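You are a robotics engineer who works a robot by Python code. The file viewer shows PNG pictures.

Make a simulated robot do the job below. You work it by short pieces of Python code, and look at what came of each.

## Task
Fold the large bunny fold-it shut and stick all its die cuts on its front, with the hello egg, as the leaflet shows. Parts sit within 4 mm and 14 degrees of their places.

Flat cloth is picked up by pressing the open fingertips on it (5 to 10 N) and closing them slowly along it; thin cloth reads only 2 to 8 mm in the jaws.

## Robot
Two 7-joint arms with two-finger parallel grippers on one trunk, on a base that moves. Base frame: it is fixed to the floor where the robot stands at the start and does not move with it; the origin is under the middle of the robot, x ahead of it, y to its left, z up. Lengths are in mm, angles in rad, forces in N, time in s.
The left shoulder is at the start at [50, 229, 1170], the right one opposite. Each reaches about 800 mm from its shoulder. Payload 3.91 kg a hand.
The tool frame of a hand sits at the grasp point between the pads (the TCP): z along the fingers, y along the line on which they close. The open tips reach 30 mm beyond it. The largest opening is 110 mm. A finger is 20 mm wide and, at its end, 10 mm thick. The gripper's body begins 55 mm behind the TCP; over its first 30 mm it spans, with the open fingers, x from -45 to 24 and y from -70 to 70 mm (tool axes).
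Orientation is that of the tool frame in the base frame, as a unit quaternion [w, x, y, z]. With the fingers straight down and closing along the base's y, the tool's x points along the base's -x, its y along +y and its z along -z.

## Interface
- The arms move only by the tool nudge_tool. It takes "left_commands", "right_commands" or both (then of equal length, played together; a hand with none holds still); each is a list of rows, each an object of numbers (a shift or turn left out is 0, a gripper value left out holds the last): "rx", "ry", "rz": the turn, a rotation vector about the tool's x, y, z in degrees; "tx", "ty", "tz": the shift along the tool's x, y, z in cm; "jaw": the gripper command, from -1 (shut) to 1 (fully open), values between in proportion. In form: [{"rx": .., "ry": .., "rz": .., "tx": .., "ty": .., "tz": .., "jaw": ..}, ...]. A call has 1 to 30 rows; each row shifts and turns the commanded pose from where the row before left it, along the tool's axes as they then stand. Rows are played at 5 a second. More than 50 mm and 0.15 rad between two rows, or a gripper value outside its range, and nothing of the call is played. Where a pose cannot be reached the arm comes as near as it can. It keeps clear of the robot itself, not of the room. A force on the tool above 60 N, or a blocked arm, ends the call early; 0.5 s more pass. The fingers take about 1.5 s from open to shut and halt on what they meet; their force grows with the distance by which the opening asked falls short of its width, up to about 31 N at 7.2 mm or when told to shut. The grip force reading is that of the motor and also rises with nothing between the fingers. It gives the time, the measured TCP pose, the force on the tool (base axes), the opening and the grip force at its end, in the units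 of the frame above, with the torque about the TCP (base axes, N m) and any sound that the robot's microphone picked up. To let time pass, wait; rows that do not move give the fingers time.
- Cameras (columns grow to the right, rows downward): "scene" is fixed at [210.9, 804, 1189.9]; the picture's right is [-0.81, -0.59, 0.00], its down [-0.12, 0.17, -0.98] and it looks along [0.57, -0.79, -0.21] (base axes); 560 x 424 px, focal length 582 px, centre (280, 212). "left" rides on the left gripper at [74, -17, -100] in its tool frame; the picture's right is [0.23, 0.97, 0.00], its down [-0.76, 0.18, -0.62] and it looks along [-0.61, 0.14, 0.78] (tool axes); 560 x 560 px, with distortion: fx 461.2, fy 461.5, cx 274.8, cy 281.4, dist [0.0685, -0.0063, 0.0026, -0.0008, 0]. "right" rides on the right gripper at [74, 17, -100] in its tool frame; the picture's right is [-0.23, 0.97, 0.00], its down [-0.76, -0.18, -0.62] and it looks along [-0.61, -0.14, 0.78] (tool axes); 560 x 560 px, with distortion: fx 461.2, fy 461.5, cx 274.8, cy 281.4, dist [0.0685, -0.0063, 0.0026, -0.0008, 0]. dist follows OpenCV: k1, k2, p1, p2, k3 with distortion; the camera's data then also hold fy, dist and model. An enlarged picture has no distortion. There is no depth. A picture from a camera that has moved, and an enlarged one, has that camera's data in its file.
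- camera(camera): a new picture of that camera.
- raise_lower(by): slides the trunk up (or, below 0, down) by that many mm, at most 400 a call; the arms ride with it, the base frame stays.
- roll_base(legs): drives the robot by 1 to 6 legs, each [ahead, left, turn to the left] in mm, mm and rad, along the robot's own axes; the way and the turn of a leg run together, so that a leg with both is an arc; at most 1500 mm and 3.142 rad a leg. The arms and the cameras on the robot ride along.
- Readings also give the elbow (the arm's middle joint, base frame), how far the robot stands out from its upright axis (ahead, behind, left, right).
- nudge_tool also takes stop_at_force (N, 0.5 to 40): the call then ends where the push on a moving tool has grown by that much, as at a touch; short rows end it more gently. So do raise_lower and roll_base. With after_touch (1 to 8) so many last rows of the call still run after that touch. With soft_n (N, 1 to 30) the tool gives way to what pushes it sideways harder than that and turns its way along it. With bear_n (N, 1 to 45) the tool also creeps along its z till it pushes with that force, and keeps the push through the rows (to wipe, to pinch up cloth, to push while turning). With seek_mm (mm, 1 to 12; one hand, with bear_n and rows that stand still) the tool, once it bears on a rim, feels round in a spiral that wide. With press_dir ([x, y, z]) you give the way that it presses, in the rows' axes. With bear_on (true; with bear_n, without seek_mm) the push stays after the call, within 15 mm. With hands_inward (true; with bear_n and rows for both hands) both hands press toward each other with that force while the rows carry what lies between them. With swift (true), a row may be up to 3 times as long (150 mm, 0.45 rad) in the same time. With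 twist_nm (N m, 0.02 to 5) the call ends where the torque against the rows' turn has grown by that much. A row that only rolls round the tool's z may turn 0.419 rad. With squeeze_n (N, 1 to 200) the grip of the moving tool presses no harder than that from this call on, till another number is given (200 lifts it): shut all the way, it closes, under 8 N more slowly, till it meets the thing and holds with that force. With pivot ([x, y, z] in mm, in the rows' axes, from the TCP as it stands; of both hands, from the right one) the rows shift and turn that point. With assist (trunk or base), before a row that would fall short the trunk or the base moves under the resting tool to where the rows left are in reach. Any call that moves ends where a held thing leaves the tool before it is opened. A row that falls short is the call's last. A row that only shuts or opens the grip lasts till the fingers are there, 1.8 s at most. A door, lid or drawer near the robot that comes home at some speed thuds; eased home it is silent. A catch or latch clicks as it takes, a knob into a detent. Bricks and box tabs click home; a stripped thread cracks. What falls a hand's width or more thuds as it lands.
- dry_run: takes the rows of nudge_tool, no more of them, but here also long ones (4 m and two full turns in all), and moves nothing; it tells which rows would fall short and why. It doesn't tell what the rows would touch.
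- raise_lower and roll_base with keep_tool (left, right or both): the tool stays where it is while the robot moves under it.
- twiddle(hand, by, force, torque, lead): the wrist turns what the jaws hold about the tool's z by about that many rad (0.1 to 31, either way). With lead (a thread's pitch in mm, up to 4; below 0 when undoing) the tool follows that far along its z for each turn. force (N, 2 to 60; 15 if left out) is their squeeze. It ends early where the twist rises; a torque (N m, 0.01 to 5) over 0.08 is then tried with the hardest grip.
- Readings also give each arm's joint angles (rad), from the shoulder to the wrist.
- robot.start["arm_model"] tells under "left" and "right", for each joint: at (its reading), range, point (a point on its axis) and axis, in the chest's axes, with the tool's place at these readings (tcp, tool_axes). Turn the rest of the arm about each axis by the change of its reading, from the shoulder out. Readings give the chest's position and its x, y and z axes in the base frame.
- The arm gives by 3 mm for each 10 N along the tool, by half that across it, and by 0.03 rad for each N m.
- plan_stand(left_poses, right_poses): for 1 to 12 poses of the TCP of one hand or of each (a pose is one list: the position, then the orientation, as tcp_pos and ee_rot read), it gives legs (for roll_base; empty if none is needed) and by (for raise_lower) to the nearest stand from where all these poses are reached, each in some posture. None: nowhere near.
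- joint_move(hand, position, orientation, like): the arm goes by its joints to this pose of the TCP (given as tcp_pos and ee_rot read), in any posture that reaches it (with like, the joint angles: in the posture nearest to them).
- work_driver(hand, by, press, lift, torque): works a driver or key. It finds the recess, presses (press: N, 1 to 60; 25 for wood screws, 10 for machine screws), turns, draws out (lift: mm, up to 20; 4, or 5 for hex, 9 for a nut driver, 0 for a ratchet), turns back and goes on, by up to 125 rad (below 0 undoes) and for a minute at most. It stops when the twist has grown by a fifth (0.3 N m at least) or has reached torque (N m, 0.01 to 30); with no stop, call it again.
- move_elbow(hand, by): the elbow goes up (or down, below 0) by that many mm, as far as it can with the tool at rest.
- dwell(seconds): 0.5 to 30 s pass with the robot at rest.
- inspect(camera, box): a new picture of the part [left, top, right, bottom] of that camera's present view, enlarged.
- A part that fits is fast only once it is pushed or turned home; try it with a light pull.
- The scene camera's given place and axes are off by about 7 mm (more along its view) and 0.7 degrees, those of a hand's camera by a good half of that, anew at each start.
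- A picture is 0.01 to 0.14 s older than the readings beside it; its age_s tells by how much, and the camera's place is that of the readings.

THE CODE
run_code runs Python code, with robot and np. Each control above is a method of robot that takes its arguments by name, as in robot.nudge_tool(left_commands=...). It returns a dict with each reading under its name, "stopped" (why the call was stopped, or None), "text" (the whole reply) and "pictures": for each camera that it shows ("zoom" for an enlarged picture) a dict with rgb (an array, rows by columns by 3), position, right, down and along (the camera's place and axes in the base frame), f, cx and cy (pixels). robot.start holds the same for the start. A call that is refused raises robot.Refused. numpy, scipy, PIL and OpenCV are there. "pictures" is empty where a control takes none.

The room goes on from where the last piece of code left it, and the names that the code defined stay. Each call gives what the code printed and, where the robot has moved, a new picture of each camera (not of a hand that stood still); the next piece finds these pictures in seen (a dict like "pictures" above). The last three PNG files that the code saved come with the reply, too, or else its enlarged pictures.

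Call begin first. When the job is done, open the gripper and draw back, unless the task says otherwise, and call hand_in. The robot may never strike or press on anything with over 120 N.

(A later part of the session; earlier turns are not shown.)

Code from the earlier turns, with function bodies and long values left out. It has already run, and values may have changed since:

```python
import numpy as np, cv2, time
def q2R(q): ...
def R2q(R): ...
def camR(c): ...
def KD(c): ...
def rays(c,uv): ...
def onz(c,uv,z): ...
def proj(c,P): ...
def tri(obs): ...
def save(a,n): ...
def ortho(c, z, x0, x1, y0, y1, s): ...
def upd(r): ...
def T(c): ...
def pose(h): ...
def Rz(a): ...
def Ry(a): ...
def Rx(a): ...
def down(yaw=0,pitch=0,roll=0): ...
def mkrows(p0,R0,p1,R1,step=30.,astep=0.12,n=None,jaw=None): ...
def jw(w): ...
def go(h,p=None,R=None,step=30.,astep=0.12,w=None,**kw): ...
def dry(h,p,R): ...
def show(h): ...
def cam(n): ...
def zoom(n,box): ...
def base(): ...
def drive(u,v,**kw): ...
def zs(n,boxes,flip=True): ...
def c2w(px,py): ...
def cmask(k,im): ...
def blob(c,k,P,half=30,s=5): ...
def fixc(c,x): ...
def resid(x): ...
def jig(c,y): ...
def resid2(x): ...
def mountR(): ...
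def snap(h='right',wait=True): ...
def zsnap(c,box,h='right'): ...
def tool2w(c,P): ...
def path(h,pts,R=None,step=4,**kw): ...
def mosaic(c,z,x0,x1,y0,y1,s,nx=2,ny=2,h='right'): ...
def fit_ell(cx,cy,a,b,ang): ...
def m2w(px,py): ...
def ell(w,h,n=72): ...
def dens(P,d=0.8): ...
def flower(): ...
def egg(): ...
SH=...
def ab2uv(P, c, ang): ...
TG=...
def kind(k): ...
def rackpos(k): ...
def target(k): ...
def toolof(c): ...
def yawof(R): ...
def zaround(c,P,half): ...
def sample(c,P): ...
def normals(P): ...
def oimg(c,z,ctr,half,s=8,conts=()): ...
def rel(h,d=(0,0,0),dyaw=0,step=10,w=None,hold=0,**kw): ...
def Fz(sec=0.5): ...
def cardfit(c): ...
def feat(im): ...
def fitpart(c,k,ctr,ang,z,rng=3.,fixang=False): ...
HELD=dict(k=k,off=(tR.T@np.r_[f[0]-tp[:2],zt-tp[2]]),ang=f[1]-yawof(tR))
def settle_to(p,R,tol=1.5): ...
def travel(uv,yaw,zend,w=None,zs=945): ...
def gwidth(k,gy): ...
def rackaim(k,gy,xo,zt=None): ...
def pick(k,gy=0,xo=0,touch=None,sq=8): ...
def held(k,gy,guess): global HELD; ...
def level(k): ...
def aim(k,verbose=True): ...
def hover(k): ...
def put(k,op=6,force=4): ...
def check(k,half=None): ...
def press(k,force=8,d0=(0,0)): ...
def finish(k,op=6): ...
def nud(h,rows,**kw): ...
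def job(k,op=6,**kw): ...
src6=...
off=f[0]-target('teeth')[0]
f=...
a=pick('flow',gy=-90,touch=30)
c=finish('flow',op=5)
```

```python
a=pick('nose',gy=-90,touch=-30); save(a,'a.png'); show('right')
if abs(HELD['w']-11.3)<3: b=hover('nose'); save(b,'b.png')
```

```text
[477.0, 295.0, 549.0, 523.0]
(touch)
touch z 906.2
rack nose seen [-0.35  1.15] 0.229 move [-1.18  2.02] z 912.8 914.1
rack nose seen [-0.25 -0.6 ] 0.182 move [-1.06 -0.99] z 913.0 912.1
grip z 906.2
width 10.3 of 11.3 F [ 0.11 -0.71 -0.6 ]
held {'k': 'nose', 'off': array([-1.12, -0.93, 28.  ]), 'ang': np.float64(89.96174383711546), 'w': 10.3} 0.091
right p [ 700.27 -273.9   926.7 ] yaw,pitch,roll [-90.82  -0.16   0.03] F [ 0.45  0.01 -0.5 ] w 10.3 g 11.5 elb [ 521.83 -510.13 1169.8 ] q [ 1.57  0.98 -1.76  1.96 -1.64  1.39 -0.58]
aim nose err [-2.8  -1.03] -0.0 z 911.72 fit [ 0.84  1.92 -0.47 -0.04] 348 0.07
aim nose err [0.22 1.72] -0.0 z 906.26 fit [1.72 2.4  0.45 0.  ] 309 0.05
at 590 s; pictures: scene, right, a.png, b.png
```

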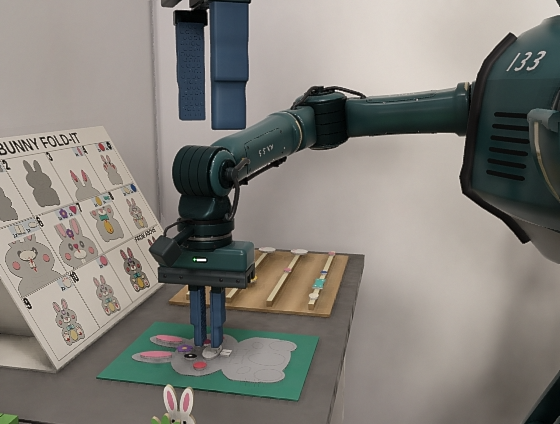

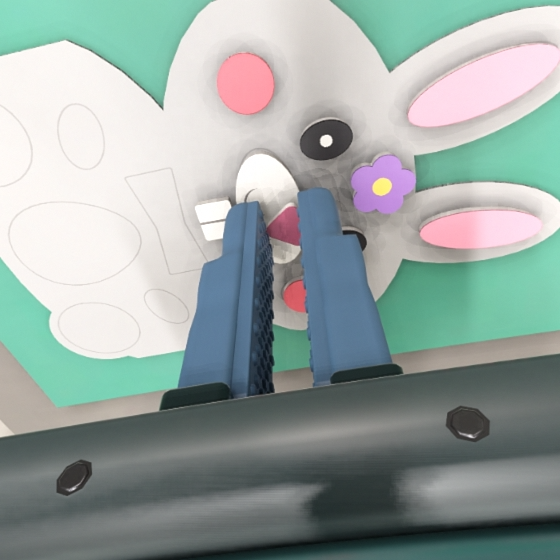

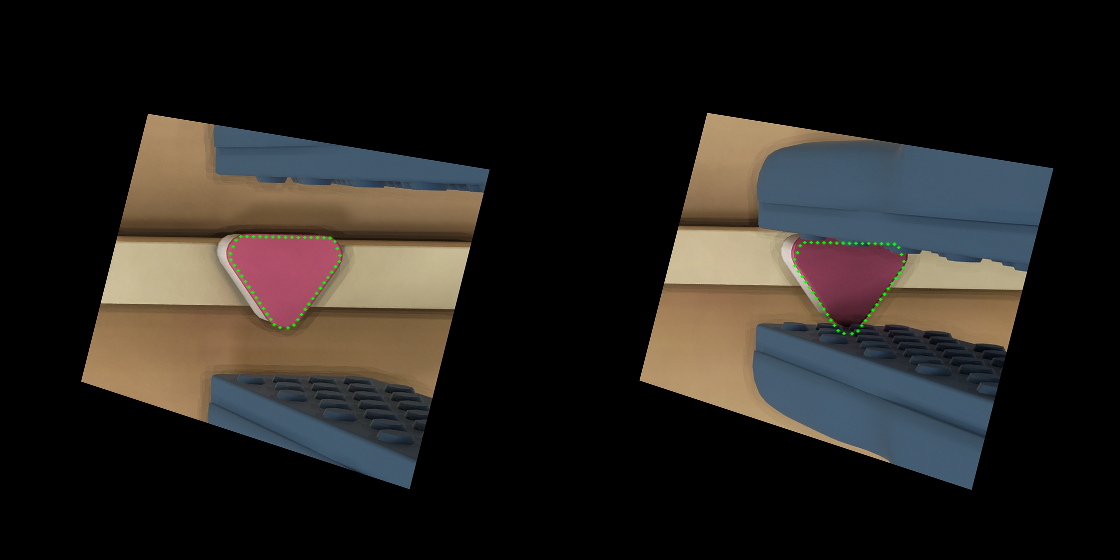

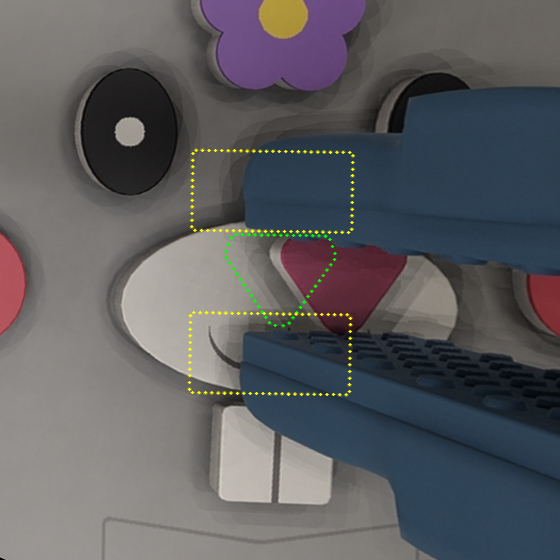

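```python
HELD['off']=np.array([-1.0,-0.2,28.0]); TG['nose']=(0.25,3.3,0)
c=finish('nose'); save(c,'a.png')
```

```text
aim nose err [-0.67  1.38] -0.0 z 906.29 fit [ 1.75  2.3   0.38 -0.  ] 309 0.06
aim nose err [-0.56 -1.53] 0.0 z 900.9 fit [ 1.3   1.09  0.2  -0.01] 322 0.05
aim nose err [0.4 0.1] -0.0 z 901.44 fit [ 0.71  1.66 -1.22  0.01] 312 0.05
(touch)
aim nose err [0.27 1.16] -0.0 z 898.56 fit [ 1.47  2.91 -0.06  0.05] 299 0.07
F [-0.45 -0.29  4.27] [0.23 0.09 0.41]
opened 16.7 [ 0.33 -0.48  0.7 ]
check nose off [ 0.05 -0.85] ang 0.5 score 0.202 rim 317 0.06
(touch)
pressed nose [0.13, -1.28, 7.03] tip z 871.7 at [ 0.58 -0.45]
check nose off [-0.1  -0.85] ang 0.0 score 0.198 rim 310 0.06
at 615 s; pictures: scene, right, a.png
```

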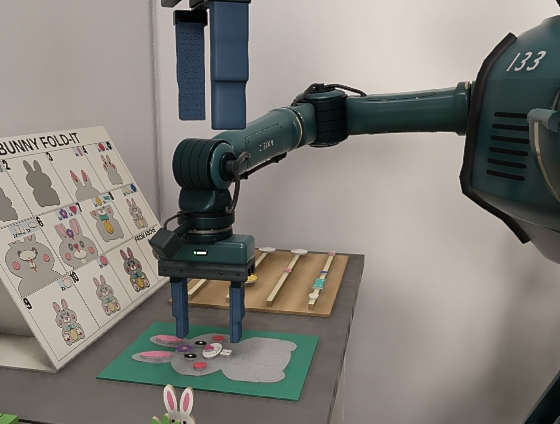

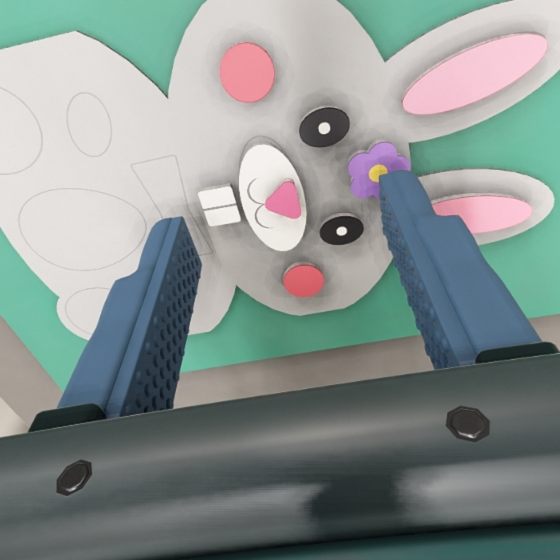

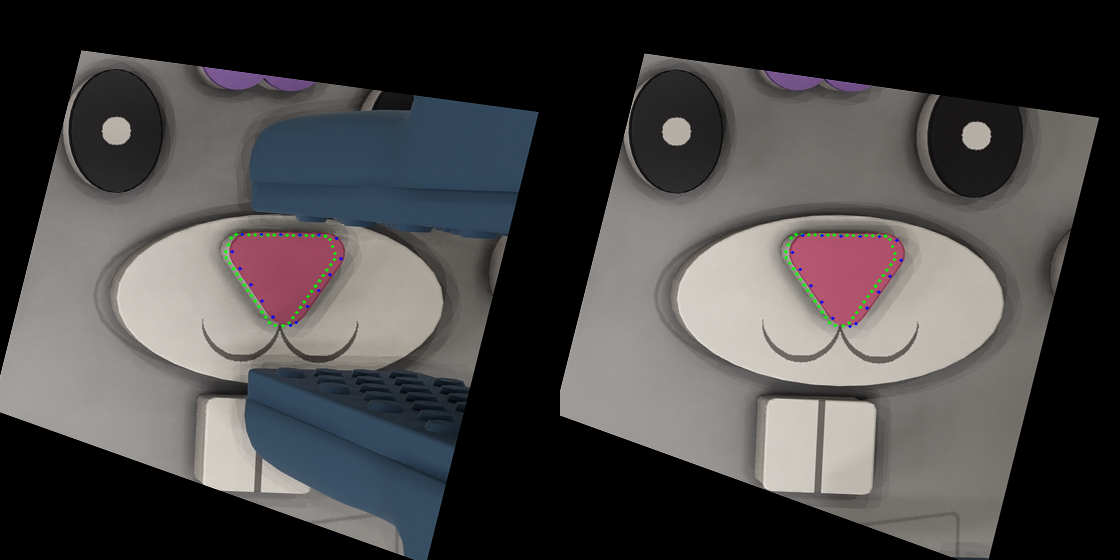

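```python
TG['nose']=(0,3.3,0)
a=pick('egg',xo=-2.5); save(a,'a.png'); show('right')
if abs(HELD['w']-36)<3: b=hover('egg'); save(b,'b.png')
```

```text
[532.0, 295.0, 549.0, 513.0]
rack egg seen [0.85 0.85] 0.174 move [-1.15 -0.72] z 918.7 917.2
rack egg seen [-0.6  0.6] 0.126 move [-0.43  1.15] z 910.7 909.2
(touch)
touch z 906.6
width 35.5 of 36.3 F [ 0.33 -0.48  0.2 ]
held {'k': 'egg', 'off': array([-3.25,  0.11, 27.99]), 'ang': np.float64(-0.023855106514530267), 'w': 35.5} 0.144
right p [ 763.04 -275.25  927.  ] yaw,pitch,roll [-0.89 -0.27 -0.18] F [ 0.29  0.86 -0.9 ] w 35.5 g 7.1 elb [ 549.8  -478.13 1163.5 ] q [ 1.54  0.85 -1.71  1.69 -1.61  1.42 -2.29]
aim egg err [-1.86 -1.27] -0.0 z 907.87 fit [0.83 0.31 0.37 0.03] 151 0.05
aim egg err [-1.19  0.71] -0.0 z 902.04 fit [ 1.1   1.02 -0.28  0.02] 156 0.05
at 640 s; pictures: scene, right, a.png, b.png
```

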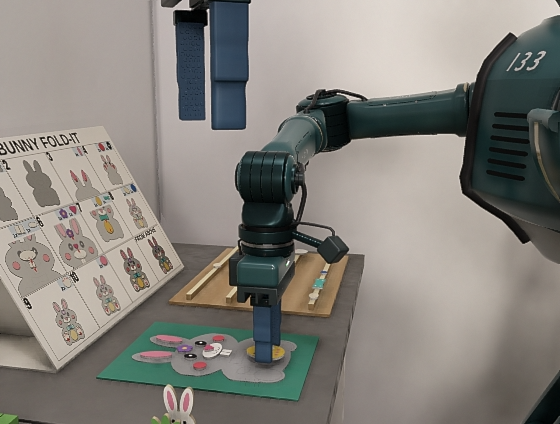

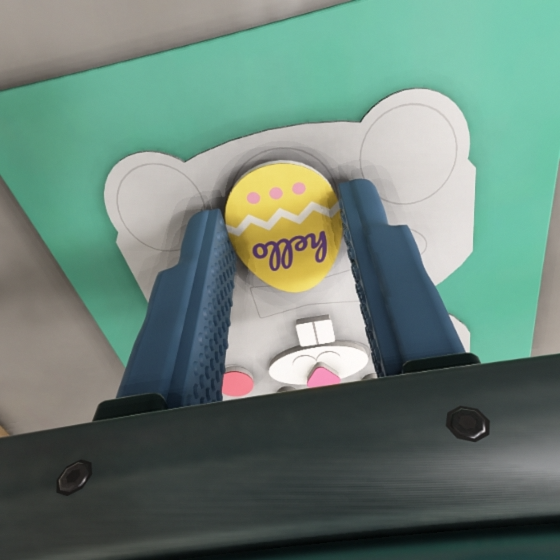

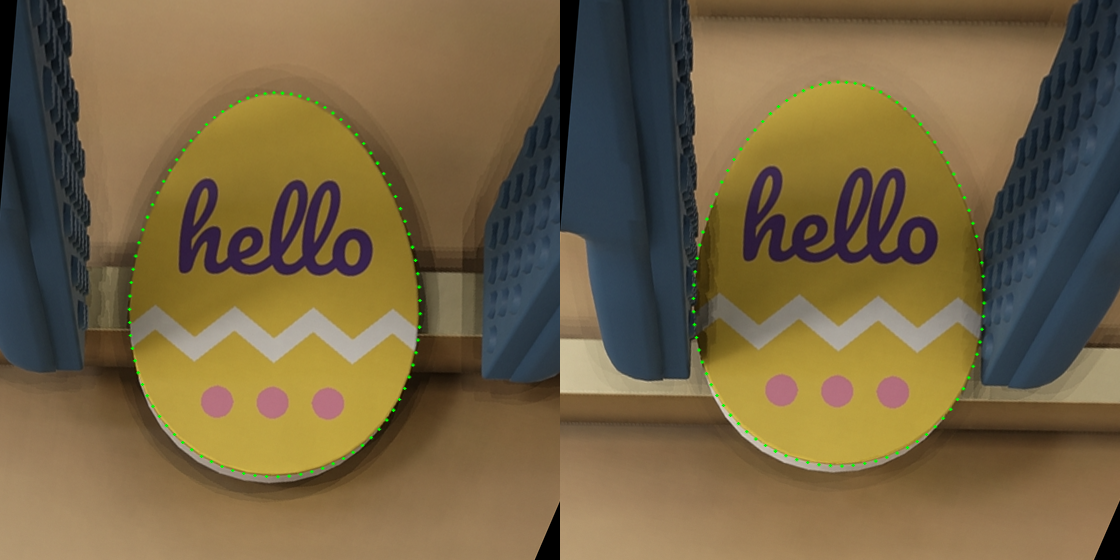

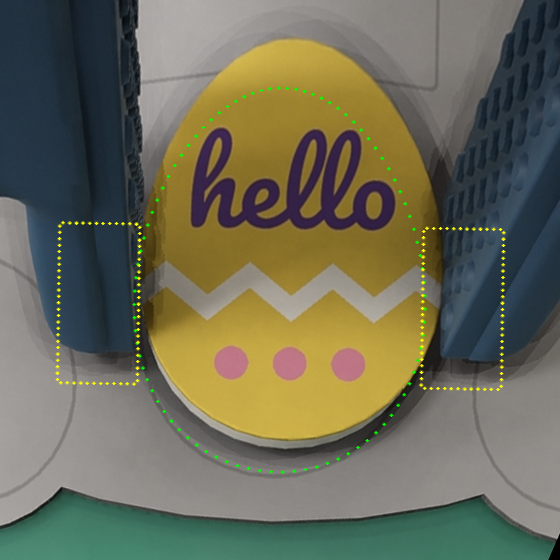

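```python
c=finish('egg'); save(c,'c.png')
a=pick('bow'); save(a,'a.png'); show('right')
if abs(HELD['w']-42)<3: b=hover('bow'); save(b,'b.png')
```

```text
aim egg err [-1.17  0.65] -0.0 z 902.1 fit [ 1.03  0.98 -0.22  0.02] 157 0.05
aim egg err [-0.54  0.7 ] -0.0 z 897.92 fit [ 1.35  1.1  -0.37 -0.03] 153 0.05
aim egg err [ 0.65 -0.16] -0.0 z 897.91 fit [ 0.56  1.12  0.57 -0.1 ] 150 0.06
aim egg err [-0.33 -0.35] -0.0 z 896.84 fit [0.69 0.57 0.06 0.03] 151 0.05
(touch)
aim egg err [ 0.81 -0.41] -0.1 z 895.64 fit [1.24 0.67 0.6  0.  ] 147 0.05
F [-0.63 -0.63  4.45] [-0.17 -0.47  2.18]
opened 41.5 [-0.6   0.61  0.7 ]
check egg off [-0.25  0.15] ang -1.5 score 0.117 rim 133 0.05
(touch)
pressed egg [-0.03, -1.55, 7.48] tip z 868.1 at [-0.74  0.47]
check egg off [-0.15  0.15] ang -1.5 score 0.123 rim 166 0.06
[422.0, 295.0, 548.0, 559.0]
rack bow seen [-0.25  0.1 ] 0.17 move [-2.02 -0.54] z 917.1 916.0
rack bow seen [-0.85  0.25] 0.169 move [-0.1  -0.01] z 912.6 912.4
(touch)
touch z 906.5
width 41.7 of 42.0 F [-0.41  0.3   0.3 ]
held {'k': 'bow', 'off': array([-0.75,  0.01, 28.  ]), 'ang': np.float64(-0.490091001800927), 'w': 41.7} 0.153
right p [ 637.4  -273.49  927.1 ] yaw,pitch,roll [-0.78 -0.3  -0.29] F [0.48 0.33 0.  ] w 41.7 g 5.9 elb [ 486.8  -530.47 1162.5 ] q [ 1.52  1.11 -1.72  2.21 -1.7   1.44 -2.02]
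aim bow err [-0.8  -2.02] -0.3 z 906.5 fit [0.31 0.53 0.11 0.1 ] 200 0.06
aim bow err [-0.11  0.17] -0.3 z 900.32 fit [-0.48 -0.3  -0.91  0.07] 190 0.05
at 690 s; pictures: scene, right, c.png, a.png, b.png
```

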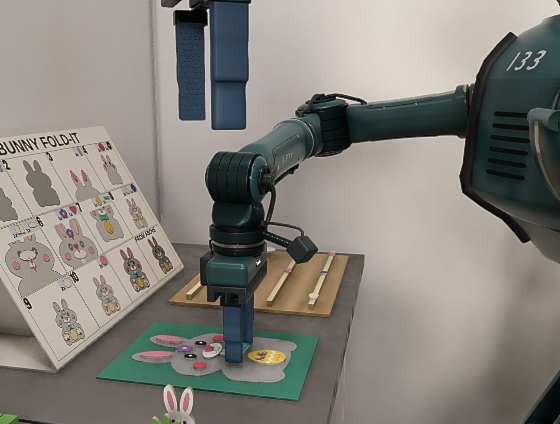

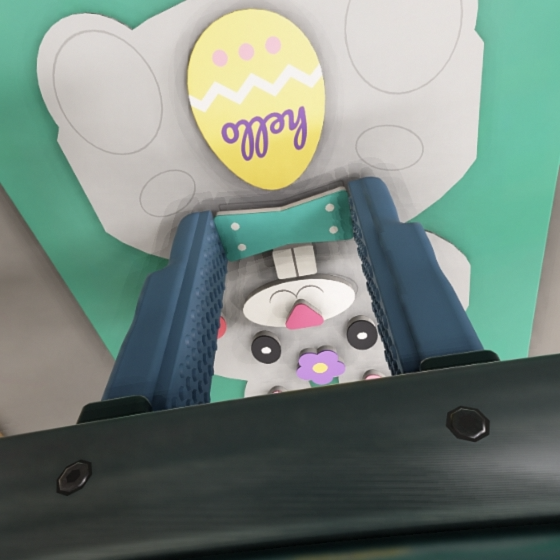

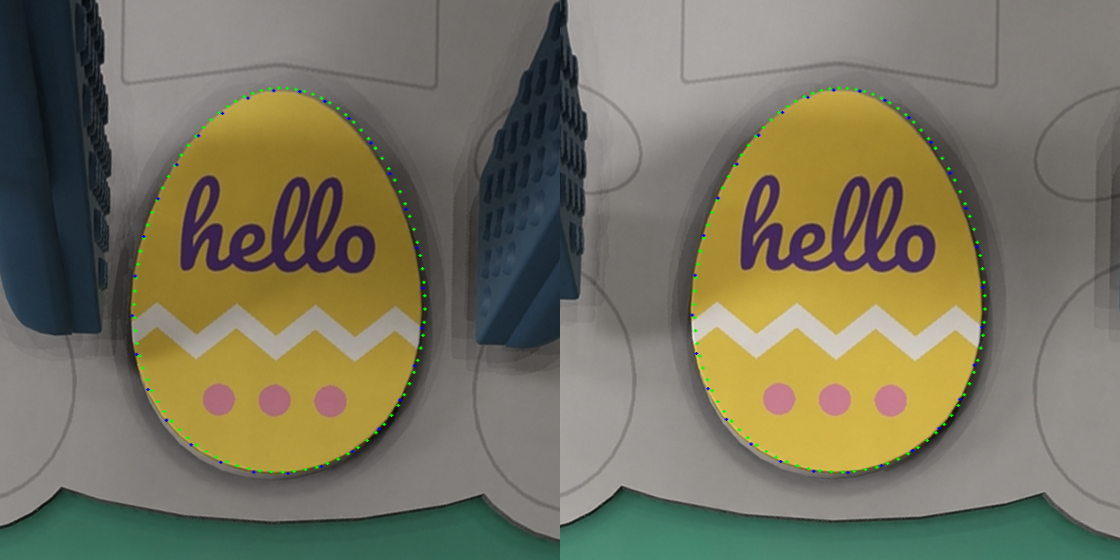

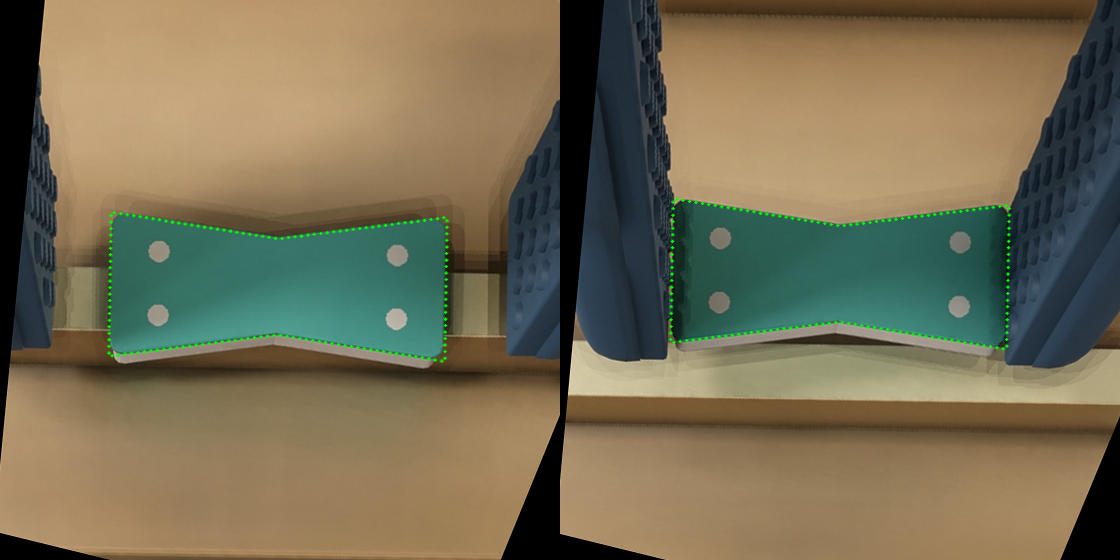

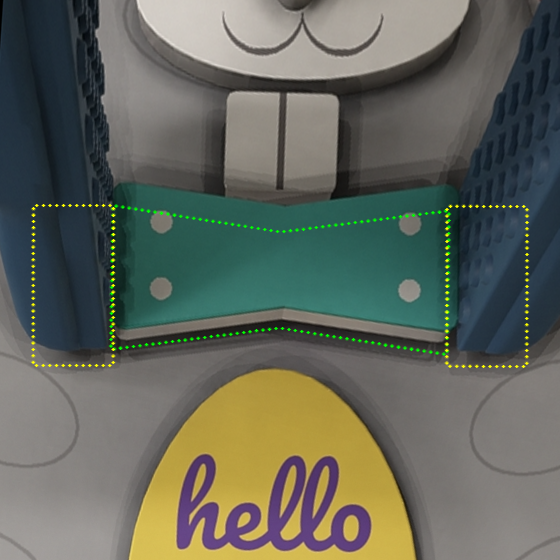

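```python
c=finish('bow'); save(c,'c.png')
a=pick('pawL',gy=-90,xo=-5.5,touch=32); save(a,'a.png'); show('right')
if abs(HELD['w']-15)<3: b=hover('pawL'); save(b,'b.png')
```

```text
aim bow err [-0.1   0.13] -0.3 z 900.38 fit [-0.49 -0.26 -0.85  0.07] 190 0.05
aim bow err [ 1.02 -0.56] -0.3 z 898.4 fit [ 0.81  0.07 -0.87  0.05] 183 0.05
aim bow err [-0.76  0.21] -0.3 z 897.33 fit [ 0.02 -0.38  0.03 -0.04] 181 0.05
aim bow err [0.19 0.42] -0.3 z 897.34 fit [ 0.62  0.79 -0.29  0.02] 188 0.05
(touch)
aim bow err [0.71 0.42] -0.3 z 895.48 fit [-0.01  0.21  0.47 -0.03] 186 0.05
F [-0.27 -0.88  4.1 ] [ 0.44 -0.17  2.47]
opened 47.4 [ 0.08  0.4  -0.7 ]
check bow off [-0.9  -0.35] ang 0.5 score 0.181 rim 188 0.07
(touch)
pressed bow [-0.11, -1.18, 7.69] tip z 868.1 at [-0.62  0.21]
check bow off [-0.85 -0.35] ang 0.5 score 0.182 rim 208 0.07
[421.0, 295.0, 548.0, 541.0]
(touch)
touch z 905.6
rack pawL seen [ 0.25 -0.1 ] 0.182 move [ 1.2  -0.67] z 914.1 914.7
rack pawL seen [ 0.1  -0.75] 0.18 move [-0.56 -1.31] z 913.0 911.9
grip z 908.1
width 14.1 of 15.0 F [ 0.49  0.1  -0.2 ]
held {'k': 'pawL', 'off': array([-3.9 , -0.02, 28.03]), 'ang': np.float64(91.95922738101636), 'w': 14.1} 0.038
right p [ 636.55 -205.73  926.1 ] yaw,pitch,roll [-91.23   0.48  -0.1 ] F [0.04 0.31 0.  ] w 14.1 g 6.1 elb [ 536.73 -493.45 1138.1 ] q [ 1.42  0.89 -1.59  2.19 -1.74  1.51 -0.25]
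aim pawL err [-1.89 -1.41] 0.0 z 909.15 fit [ 2.18  2.17 -0.65  0.06] 181 0.05
aim pawL err [-0.17  0.2 ] 0.0 z 901.43 fit [1.37 0.75 0.22 0.01] 159 0.06
at 746 s; pictures: scene, right, c.png, a.png, b.png
```

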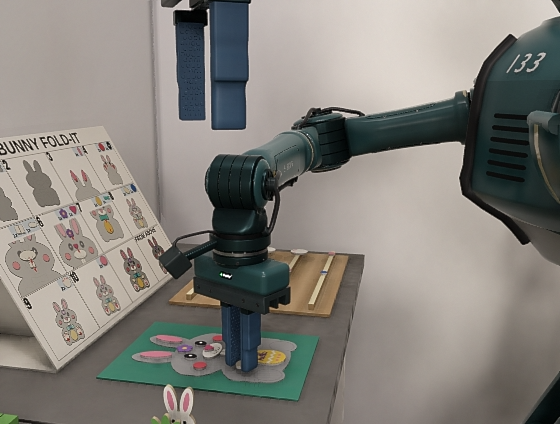

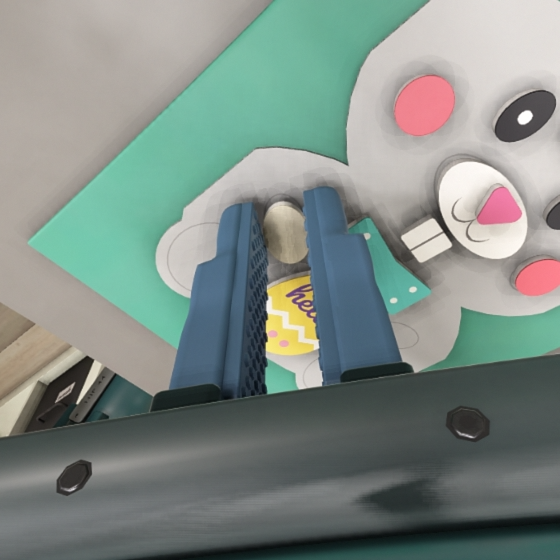

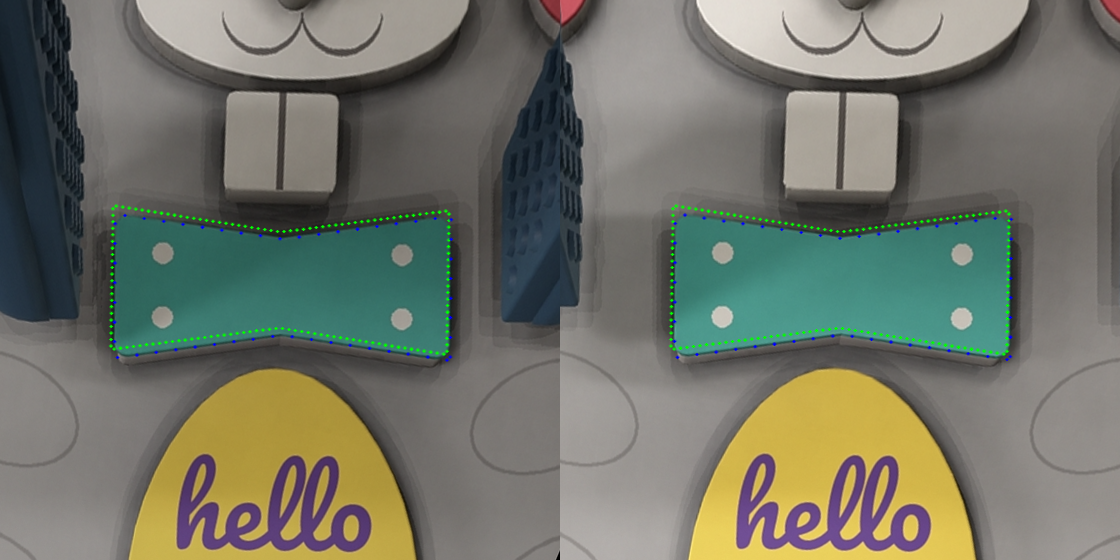

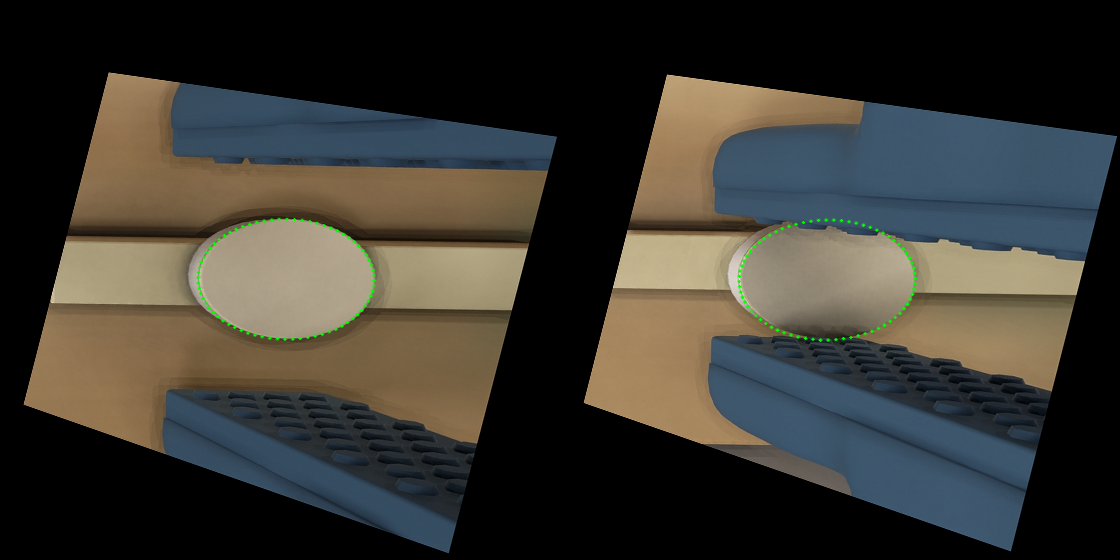

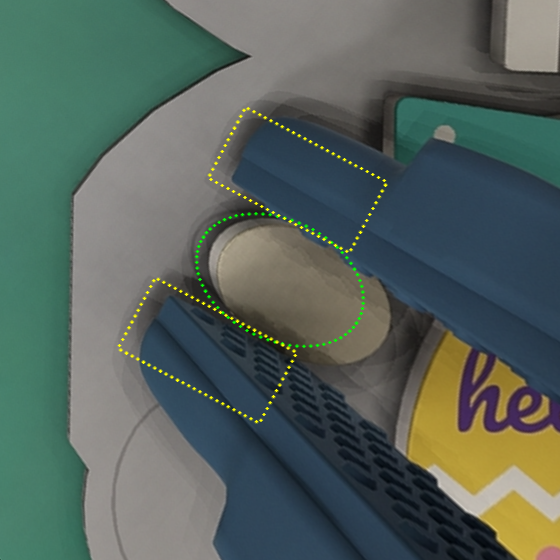

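```python
HELD['ang']=90.5; HELD['off']=np.array([-4.1,0.1,28.0]); TG['pawL']=(-35.3,-51,-24.5)
d,da,tp,*_=aim('pawL'); rel('right',[*d,0],dyaw=da,step=1)
c=finish('pawL',op=4.5); TG['pawL']=(-35,-51,-25); save(c,'a.png')
```

```text
aim pawL err [-0.23  0.75] 2.0 z 901.51 fit [1.35 0.86 0.33 0.  ] 161 0.05
aim pawL err [-0.41  0.8 ] 0.2 z 901.64 fit [1.85 1.18 0.09 0.01] 160 0.07
aim pawL err [-0.32 -0.11] 0.2 z 896.18 fit [ 2.71  2.31  0.32 -0.02] 147 0.05
(touch)
aim pawL err [ 0.51 -0.03] 0.2 z 895.46 fit [ 1.98  2.31 -0.12  0.13] 147 0.05
F [-0.14  0.02  3.74] [ 0.01 -0.06  0.41]
opened 18.0 [ 0.44  0.24 -0.8 ]
check pawL off [-0.25  0.4 ] ang -0.5 score 0.206 rim 178 0.05
(touch)
pressed pawL [0.07, -1.18, 7.47] tip z 868.0 at [0.55 0.94]
check pawL off [-0.35  0.35] ang -0.5 score 0.217 rim 193 0.06
at 769 s; pictures: scene, right, a.png
```

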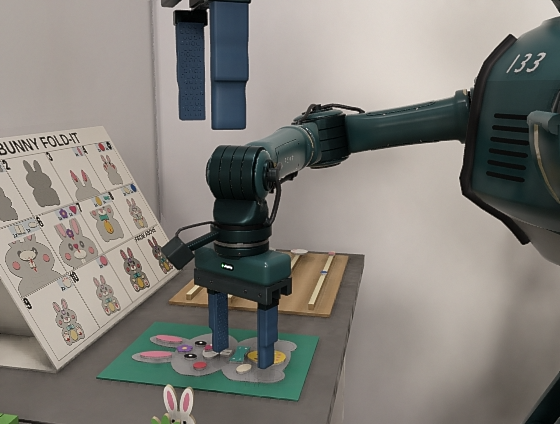

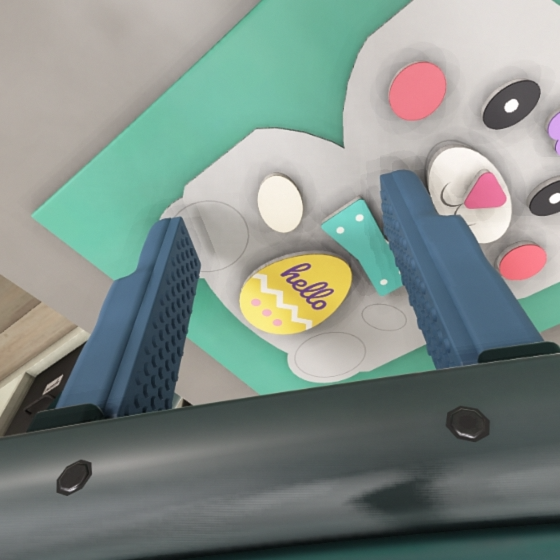

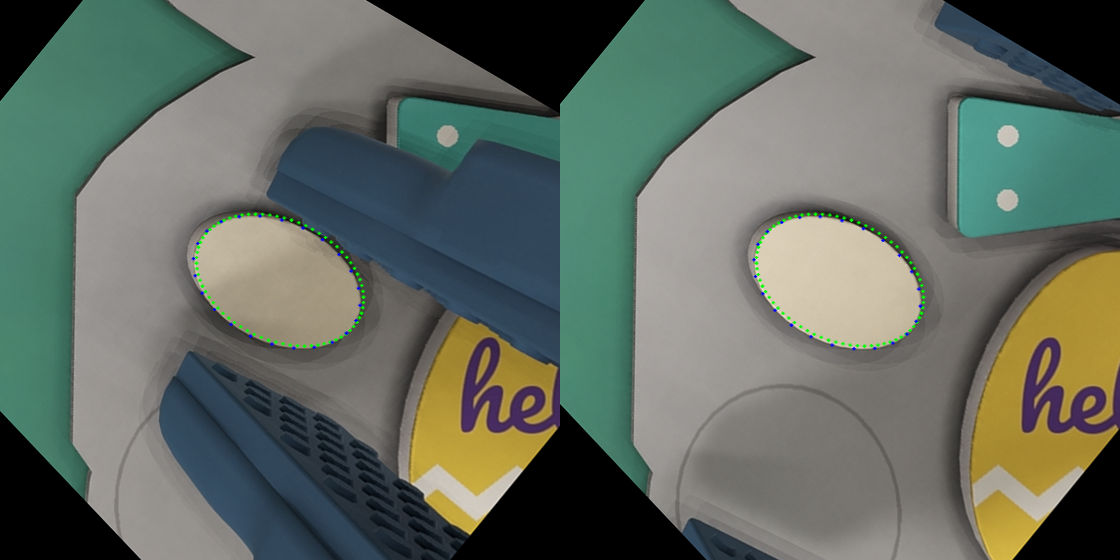

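```python
src6=src6.replace("('eye','teeth','nose','foot','flow')","('eye','teeth','nose','foot','flow','paw')"); exec(src6)
a=pick('pawR',gy=-90,xo=6.0,touch=30); save(a,'a.png'); show('right')
if abs(HELD['w']-15)<3: b=hover('pawR'); save(b,'b.png')
```

```text
[606.0, 295.0, 548.0, 504.0]
(touch)
touch z 904.8
rack pawR seen [0.25 0.1 ] 0.192 move [-0.02  1.6 ] z 914.8 913.7
rack pawR seen [ 0.75 -0.9 ] 0.189 move [ 0.54 -0.15] z 913.4 911.8
grip z 907.4
width 14.2 of 15.0 F [-1.42  1.21  1.7 ]
held {'k': 'pawR', 'off': array([ 5.65,  0.12, 28.01]), 'ang': np.float64(89.96742156551144), 'w': 14.2} 0.092
right p [ 830.4  -342.46  927.2 ] yaw,pitch,roll [-90.82  -0.03  -0.16] F [ 0.17 -1.07 -0.1 ] w 14.2 g 7.1 elb [ 557.74 -466.71 1138.1 ] q [ 1.42  0.8  -1.5   1.3  -1.66  1.51 -1.06]
aim pawR err [-1.01 -1.28] 0.1 z 909.25 fit [ 0.87  1.91 -0.02 -0.02] 145 0.01
aim pawR err [-0.56 -0.25] 0.0 z 901.68 fit [-0.19  1.65 -0.14  0.01] 138 0.05
at 800 s; pictures: scene, right, a.png, b.png
```

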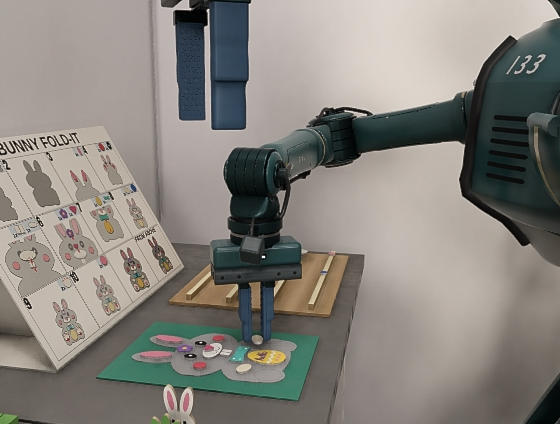

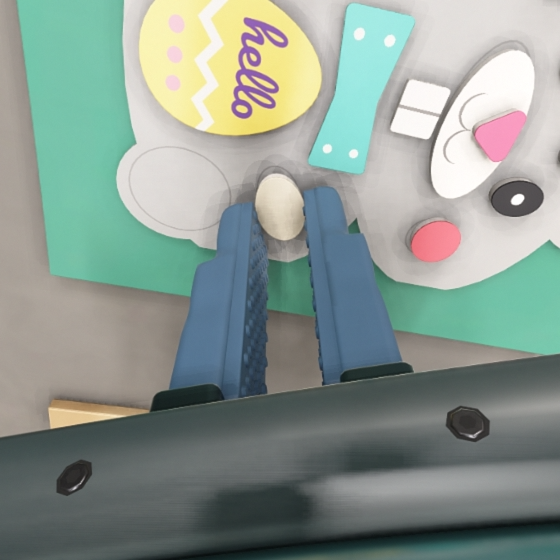

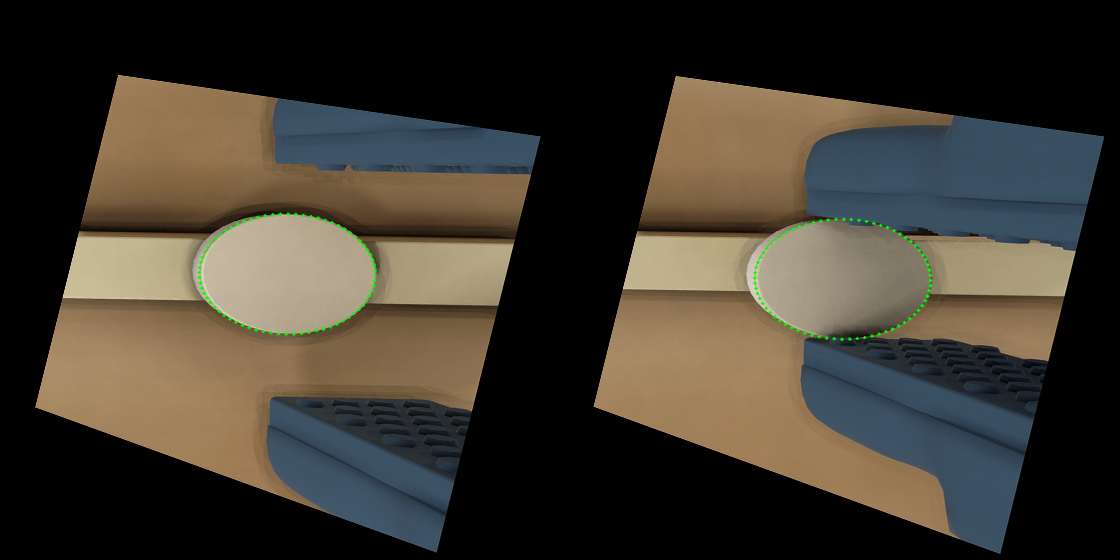

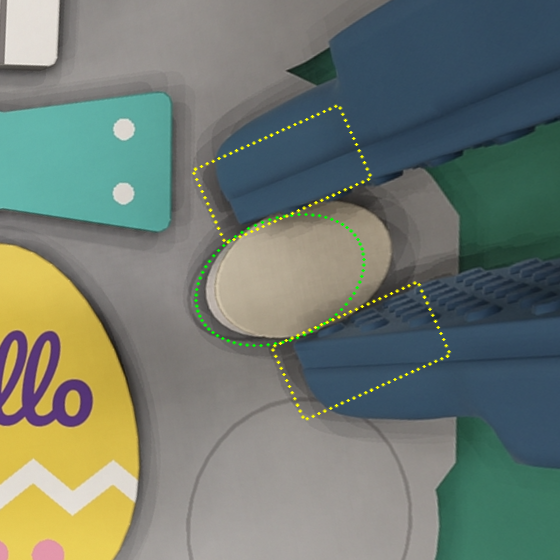

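```python
c=finish('pawR',op=5); save(c,'c.png')
rel('right',[0,0,30]); r=upd(robot.move_elbow(hand='right',by=60)); show('right')
TG['knot']=(0.15,-36.4,0)
a=pick('knot'); save(a,'a.png'); show('right')
if abs(HELD['w']-12)<3: b=hover('knot'); save(b,'b.png')
```

```text
aim pawR err [-0.61 -0.24] 0.0 z 901.78 fit [-0.17  1.64 -0.14  0.01] 138 0.03
aim pawR err [ 0.01 -0.12] 0.0 z 898.22 fit [0.96 1.28 0.25 0.02] 137 0.04
(touch)
aim pawR err [-0.11 -0.29] 0.1 z 895.38 fit [ 0.57  1.38 -0.04  0.07] 130 0.03
F [ 0.23 -0.93  4.16] [2.85 0.92 0.67]
opened 19.1 [-0.04 -0.31  1.  ]
check pawR off [0.  0.4] ang -0.5 score 0.212 rim 133 0.04
(touch)
pressed pawR [0.03, -1.77, 7.64] tip z 868.2 at [-0.04  0.21]
check pawR off [0.  0.4] ang -0.5 score 0.21 rim 147 0.05
right p [686.68 -49.52 940.5 ] yaw,pitch,roll [-65.5   -0.43  -0.16] F [ 0.07 -0.8  -0.6 ] w 59.2 g 0.1 elb [ 631.56 -338.8  1191.1 ] q [ 1.67  0.32 -1.79  1.78 -1.51  1.36 -0.56]
[421.0, 295.0, 548.0, 585.0]
rack knot seen [0.45 0.6 ] 0.225 move [-0.85 -0.54] z 917.0 916.3
rack knot seen [0.05 0.35] 0.22 move [-1.14 -0.59] z 912.8 912.3
(touch)
touch z 906.7
width 10.8 of 12.0 F [ 0.14 -0.17 -0.1 ]
held {'k': 'knot', 'off': array([-1.25, -0.08, 28.  ]), 'ang': np.float64(0.04133932398953466), 'w': 10.8} 0.077
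right p [ 634.28 -335.55  927.  ] yaw,pitch,roll [-0.89 -0.02 -0.11] F [-0.04 -0.09  0.1 ] w 10.8 g 12.0 elb [ 436.69 -553.4  1178.1 ] q [ 1.67  1.28 -1.9   2.18 -1.68  1.37 -2.22]
aim knot err [-2.83  0.23] -0.1 z 910.56 fit [ 1.31 -0.21  0.33 -0.06] 250 0.06
aim knot err [0.03 0.49] -0.1 z 906.28 fit [ 0.91  0.64 -0.79  0.05] 265 0.05
at 850 s; pictures: scene, right, c.png, a.png, b.png
```

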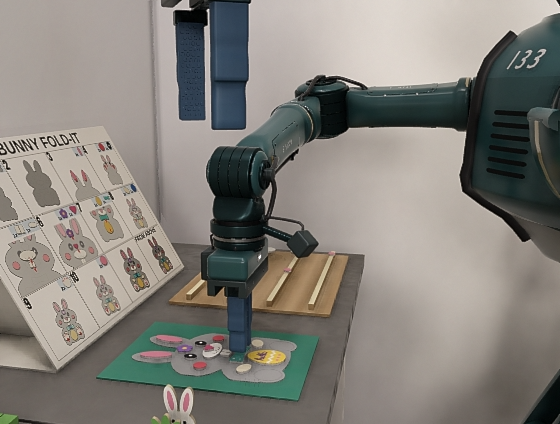

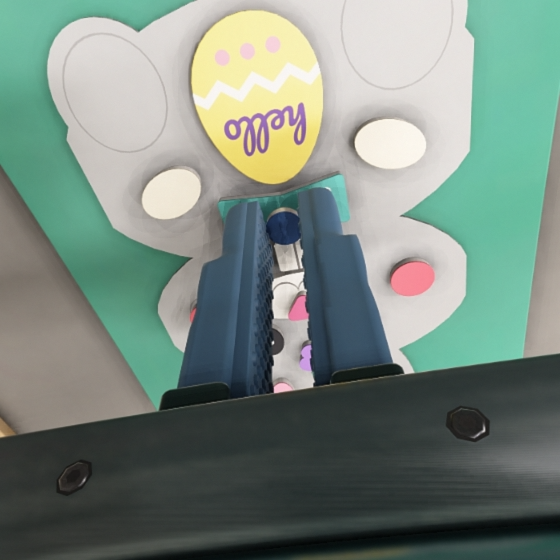

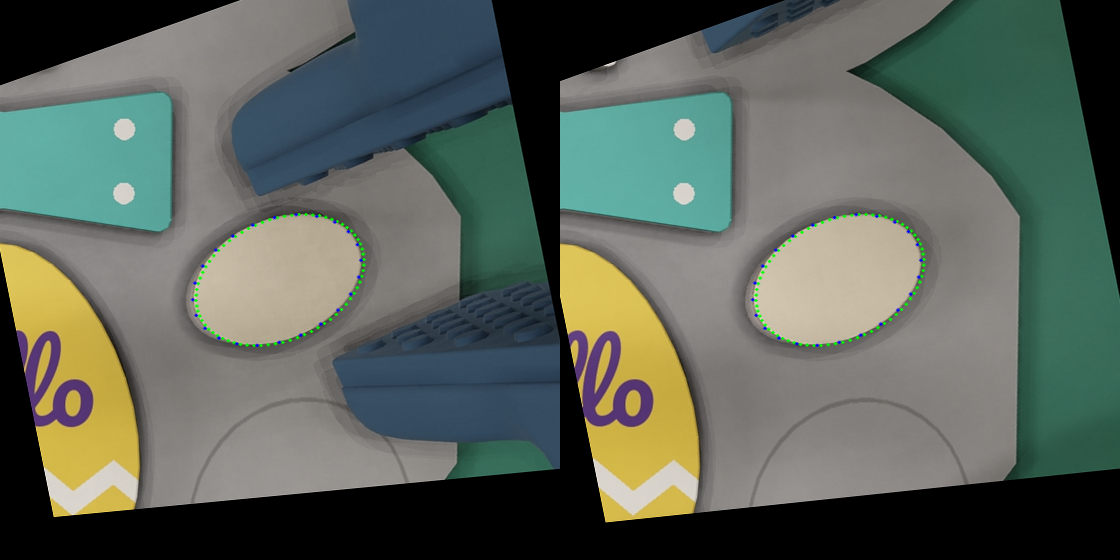

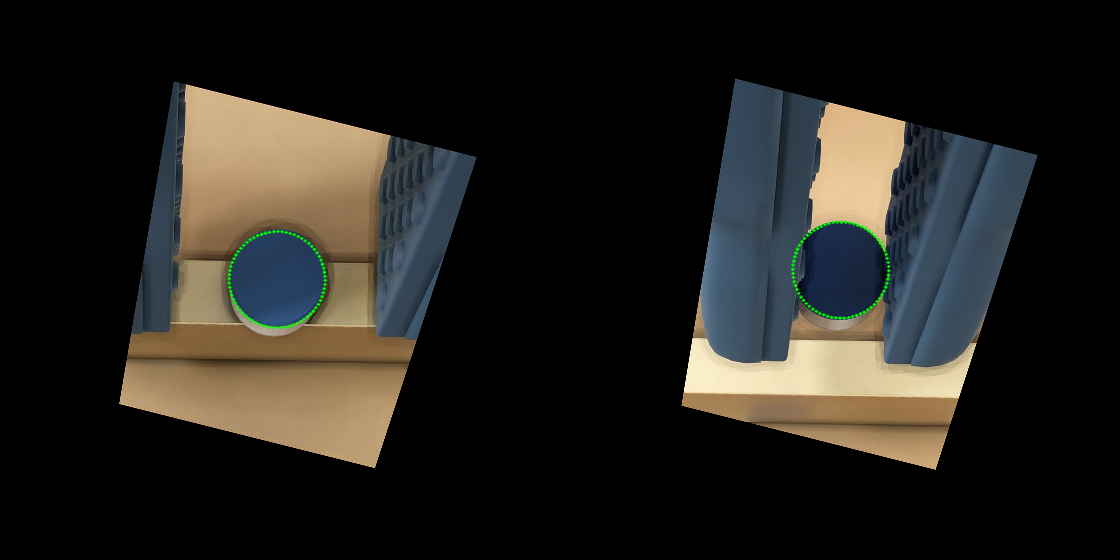

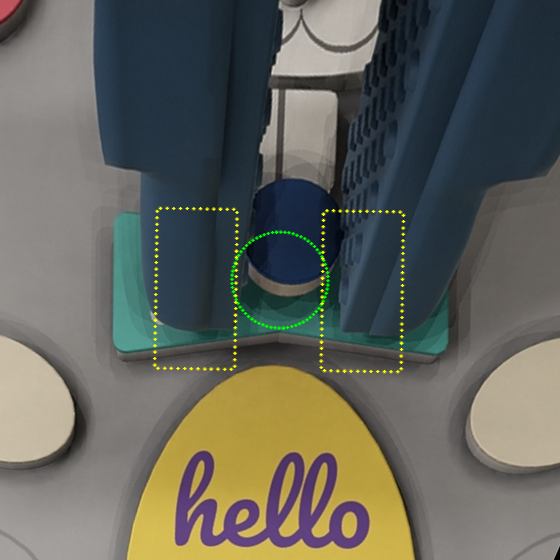

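```python
c=finish('knot'); save(c,'a.png'); TG['knot']=(0,-36,0)
from scipy.spatial import cKDTree
from matplotlib.path import Path as MPath
```

```text
aim knot err [-0.02  0.49] -0.1 z 906.33 fit [ 0.87  0.69 -0.74  0.06] 265 0.05
aim knot err [0.56 0.15] -0.1 z 900.95 fit [ 1.39  0.24 -0.06 -0.04] 263 0.07
aim knot err [-0.44 -0.04] -0.1 z 900.95 fit [-0.29  0.71 -1.07  0.  ] 261 0.06
(touch)
aim knot err [-0.3  0. ] -0.1 z 898.35 fit [ 1.18  1.31 -0.38 -0.04] 257 0.06
F [ 1.42 -0.36  4.3 ] [-0.38  0.02  1.08]
opened 16.9 [-0.83  0.83 -0.3 ]
check knot off [-1.35  0.15] ang 0.0 score 0.225 rim 251 0.06
(touch)
pressed knot [-0.23, -1.12, 7.58] tip z 871.7 at [-0.96  0.49]
check knot off [-1.25  0.15] ang 0.0 score 0.222 rim 225 0.06
Traceback (most recent call last):
  File "code53", line 4, in <module>
    from matplotlib.path import Path as MPath
ModuleNotFoundError: No module named 'matplotlib'
at 873 s; pictures: scene, right, a.png
```

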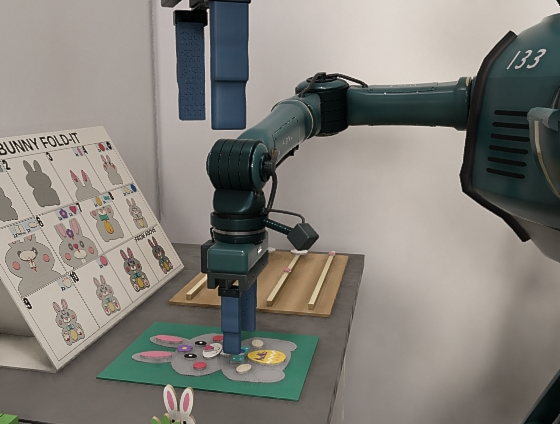

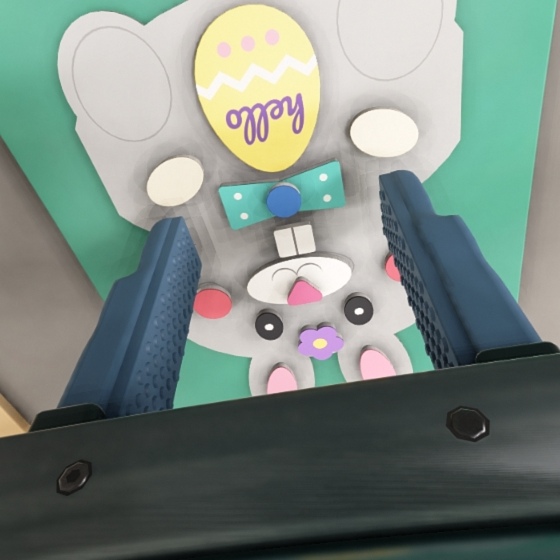

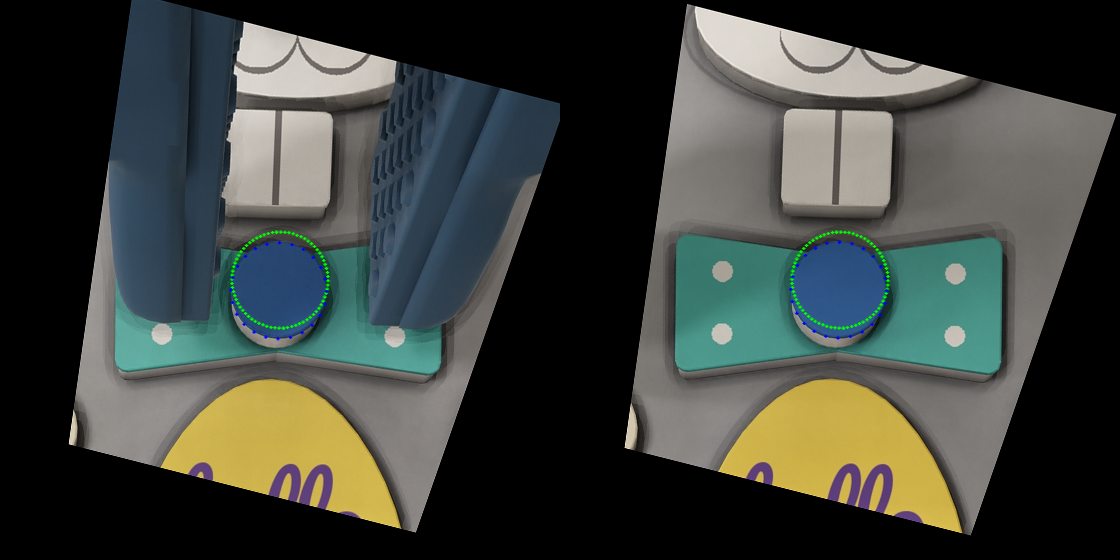

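```python
def clear(k,gy,xo,others,op=3):
    tg,ta=target(k); wd,_=gwidth(k,gy); R=down(ta+gy); ctr=tg-xo*R[:2,0]; best=99
    for o in others:
        S=ab2uv(SH[kind(o)],*target(o)); L=(S-ctr)@R[:2,:2]
        dx=np.abs(L[:,0])-10; dy=np.abs(np.abs(L[:,1])-(wd/2+5+op/2))-(5+op/2)
        dd=np.where((dx<0)&(dy<0),np.maximum(dx,dy),np.hypot(np.maximum(dx,0),np.maximum(dy,0))); best=min(best,dd.min())
    return round(best,1)
for gy in (-45,-50,-55,-60,-65,-70): print('L',gy,[clear('footL',gy,xo,['egg','pawL']) for xo in (-4,-2,0,2,4)],'R',-180-gy,[clear('footR',-180-gy,xo,['egg','pawR']) for xo in (-4,-2,0,2,4)])
```

```text
L -45 [np.float64(2.2), np.float64(0.2), np.float64(-1.5), np.float64(-2.9), np.float64(-4.3)] R -135 [np.float64(-4.3), np.float64(-2.9), np.float64(-1.5), np.float64(0.2), np.float64(2.2)]
L -50 [np.float64(4.7), np.float64(2.7), np.float64(0.7), np.float64(-1.2), np.float64(-2.9)] R -130 [np.float64(-2.9), np.float64(-1.2), np.float64(0.7), np.float64(2.7), np.float64(4.7)]
L -55 [np.float64(7.1), np.float64(5.1), np.float64(3.1), np.float64(1.1), np.float64(-0.9)] R -125 [np.float64(-0.9), np.float64(1.1), np.float64(3.1), np.float64(5.1), np.float64(7.1)]
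L -60 [np.float64(9.3), np.float64(7.3), np.float64(5.3), np.float64(3.3), np.float64(1.3)] R -120 [np.float64(1.3), np.float64(3.3), np.float64(5.3), np.float64(7.3), np.float64(9.3)]
L -65 [np.float64(8.3), np.float64(6.3), np.float64(4.3), np.float64(2.3), np.float64(0.3)] R -115 [np.float64(0.3), np.float64(2.3), np.float64(4.3), np.float64(6.3), np.float64(8.3)]
L -70 [np.float64(6.0), np.float64(4.0), np.float64(2.0), np.float64(-0.0), np.float64(-2.0)] R -110 [np.float64(-2.0), np.float64(-0.0), np.float64(2.0), np.float64(4.0), np.float64(6.0)]
at 873 s; pictures: none, as the robot has not moved
```

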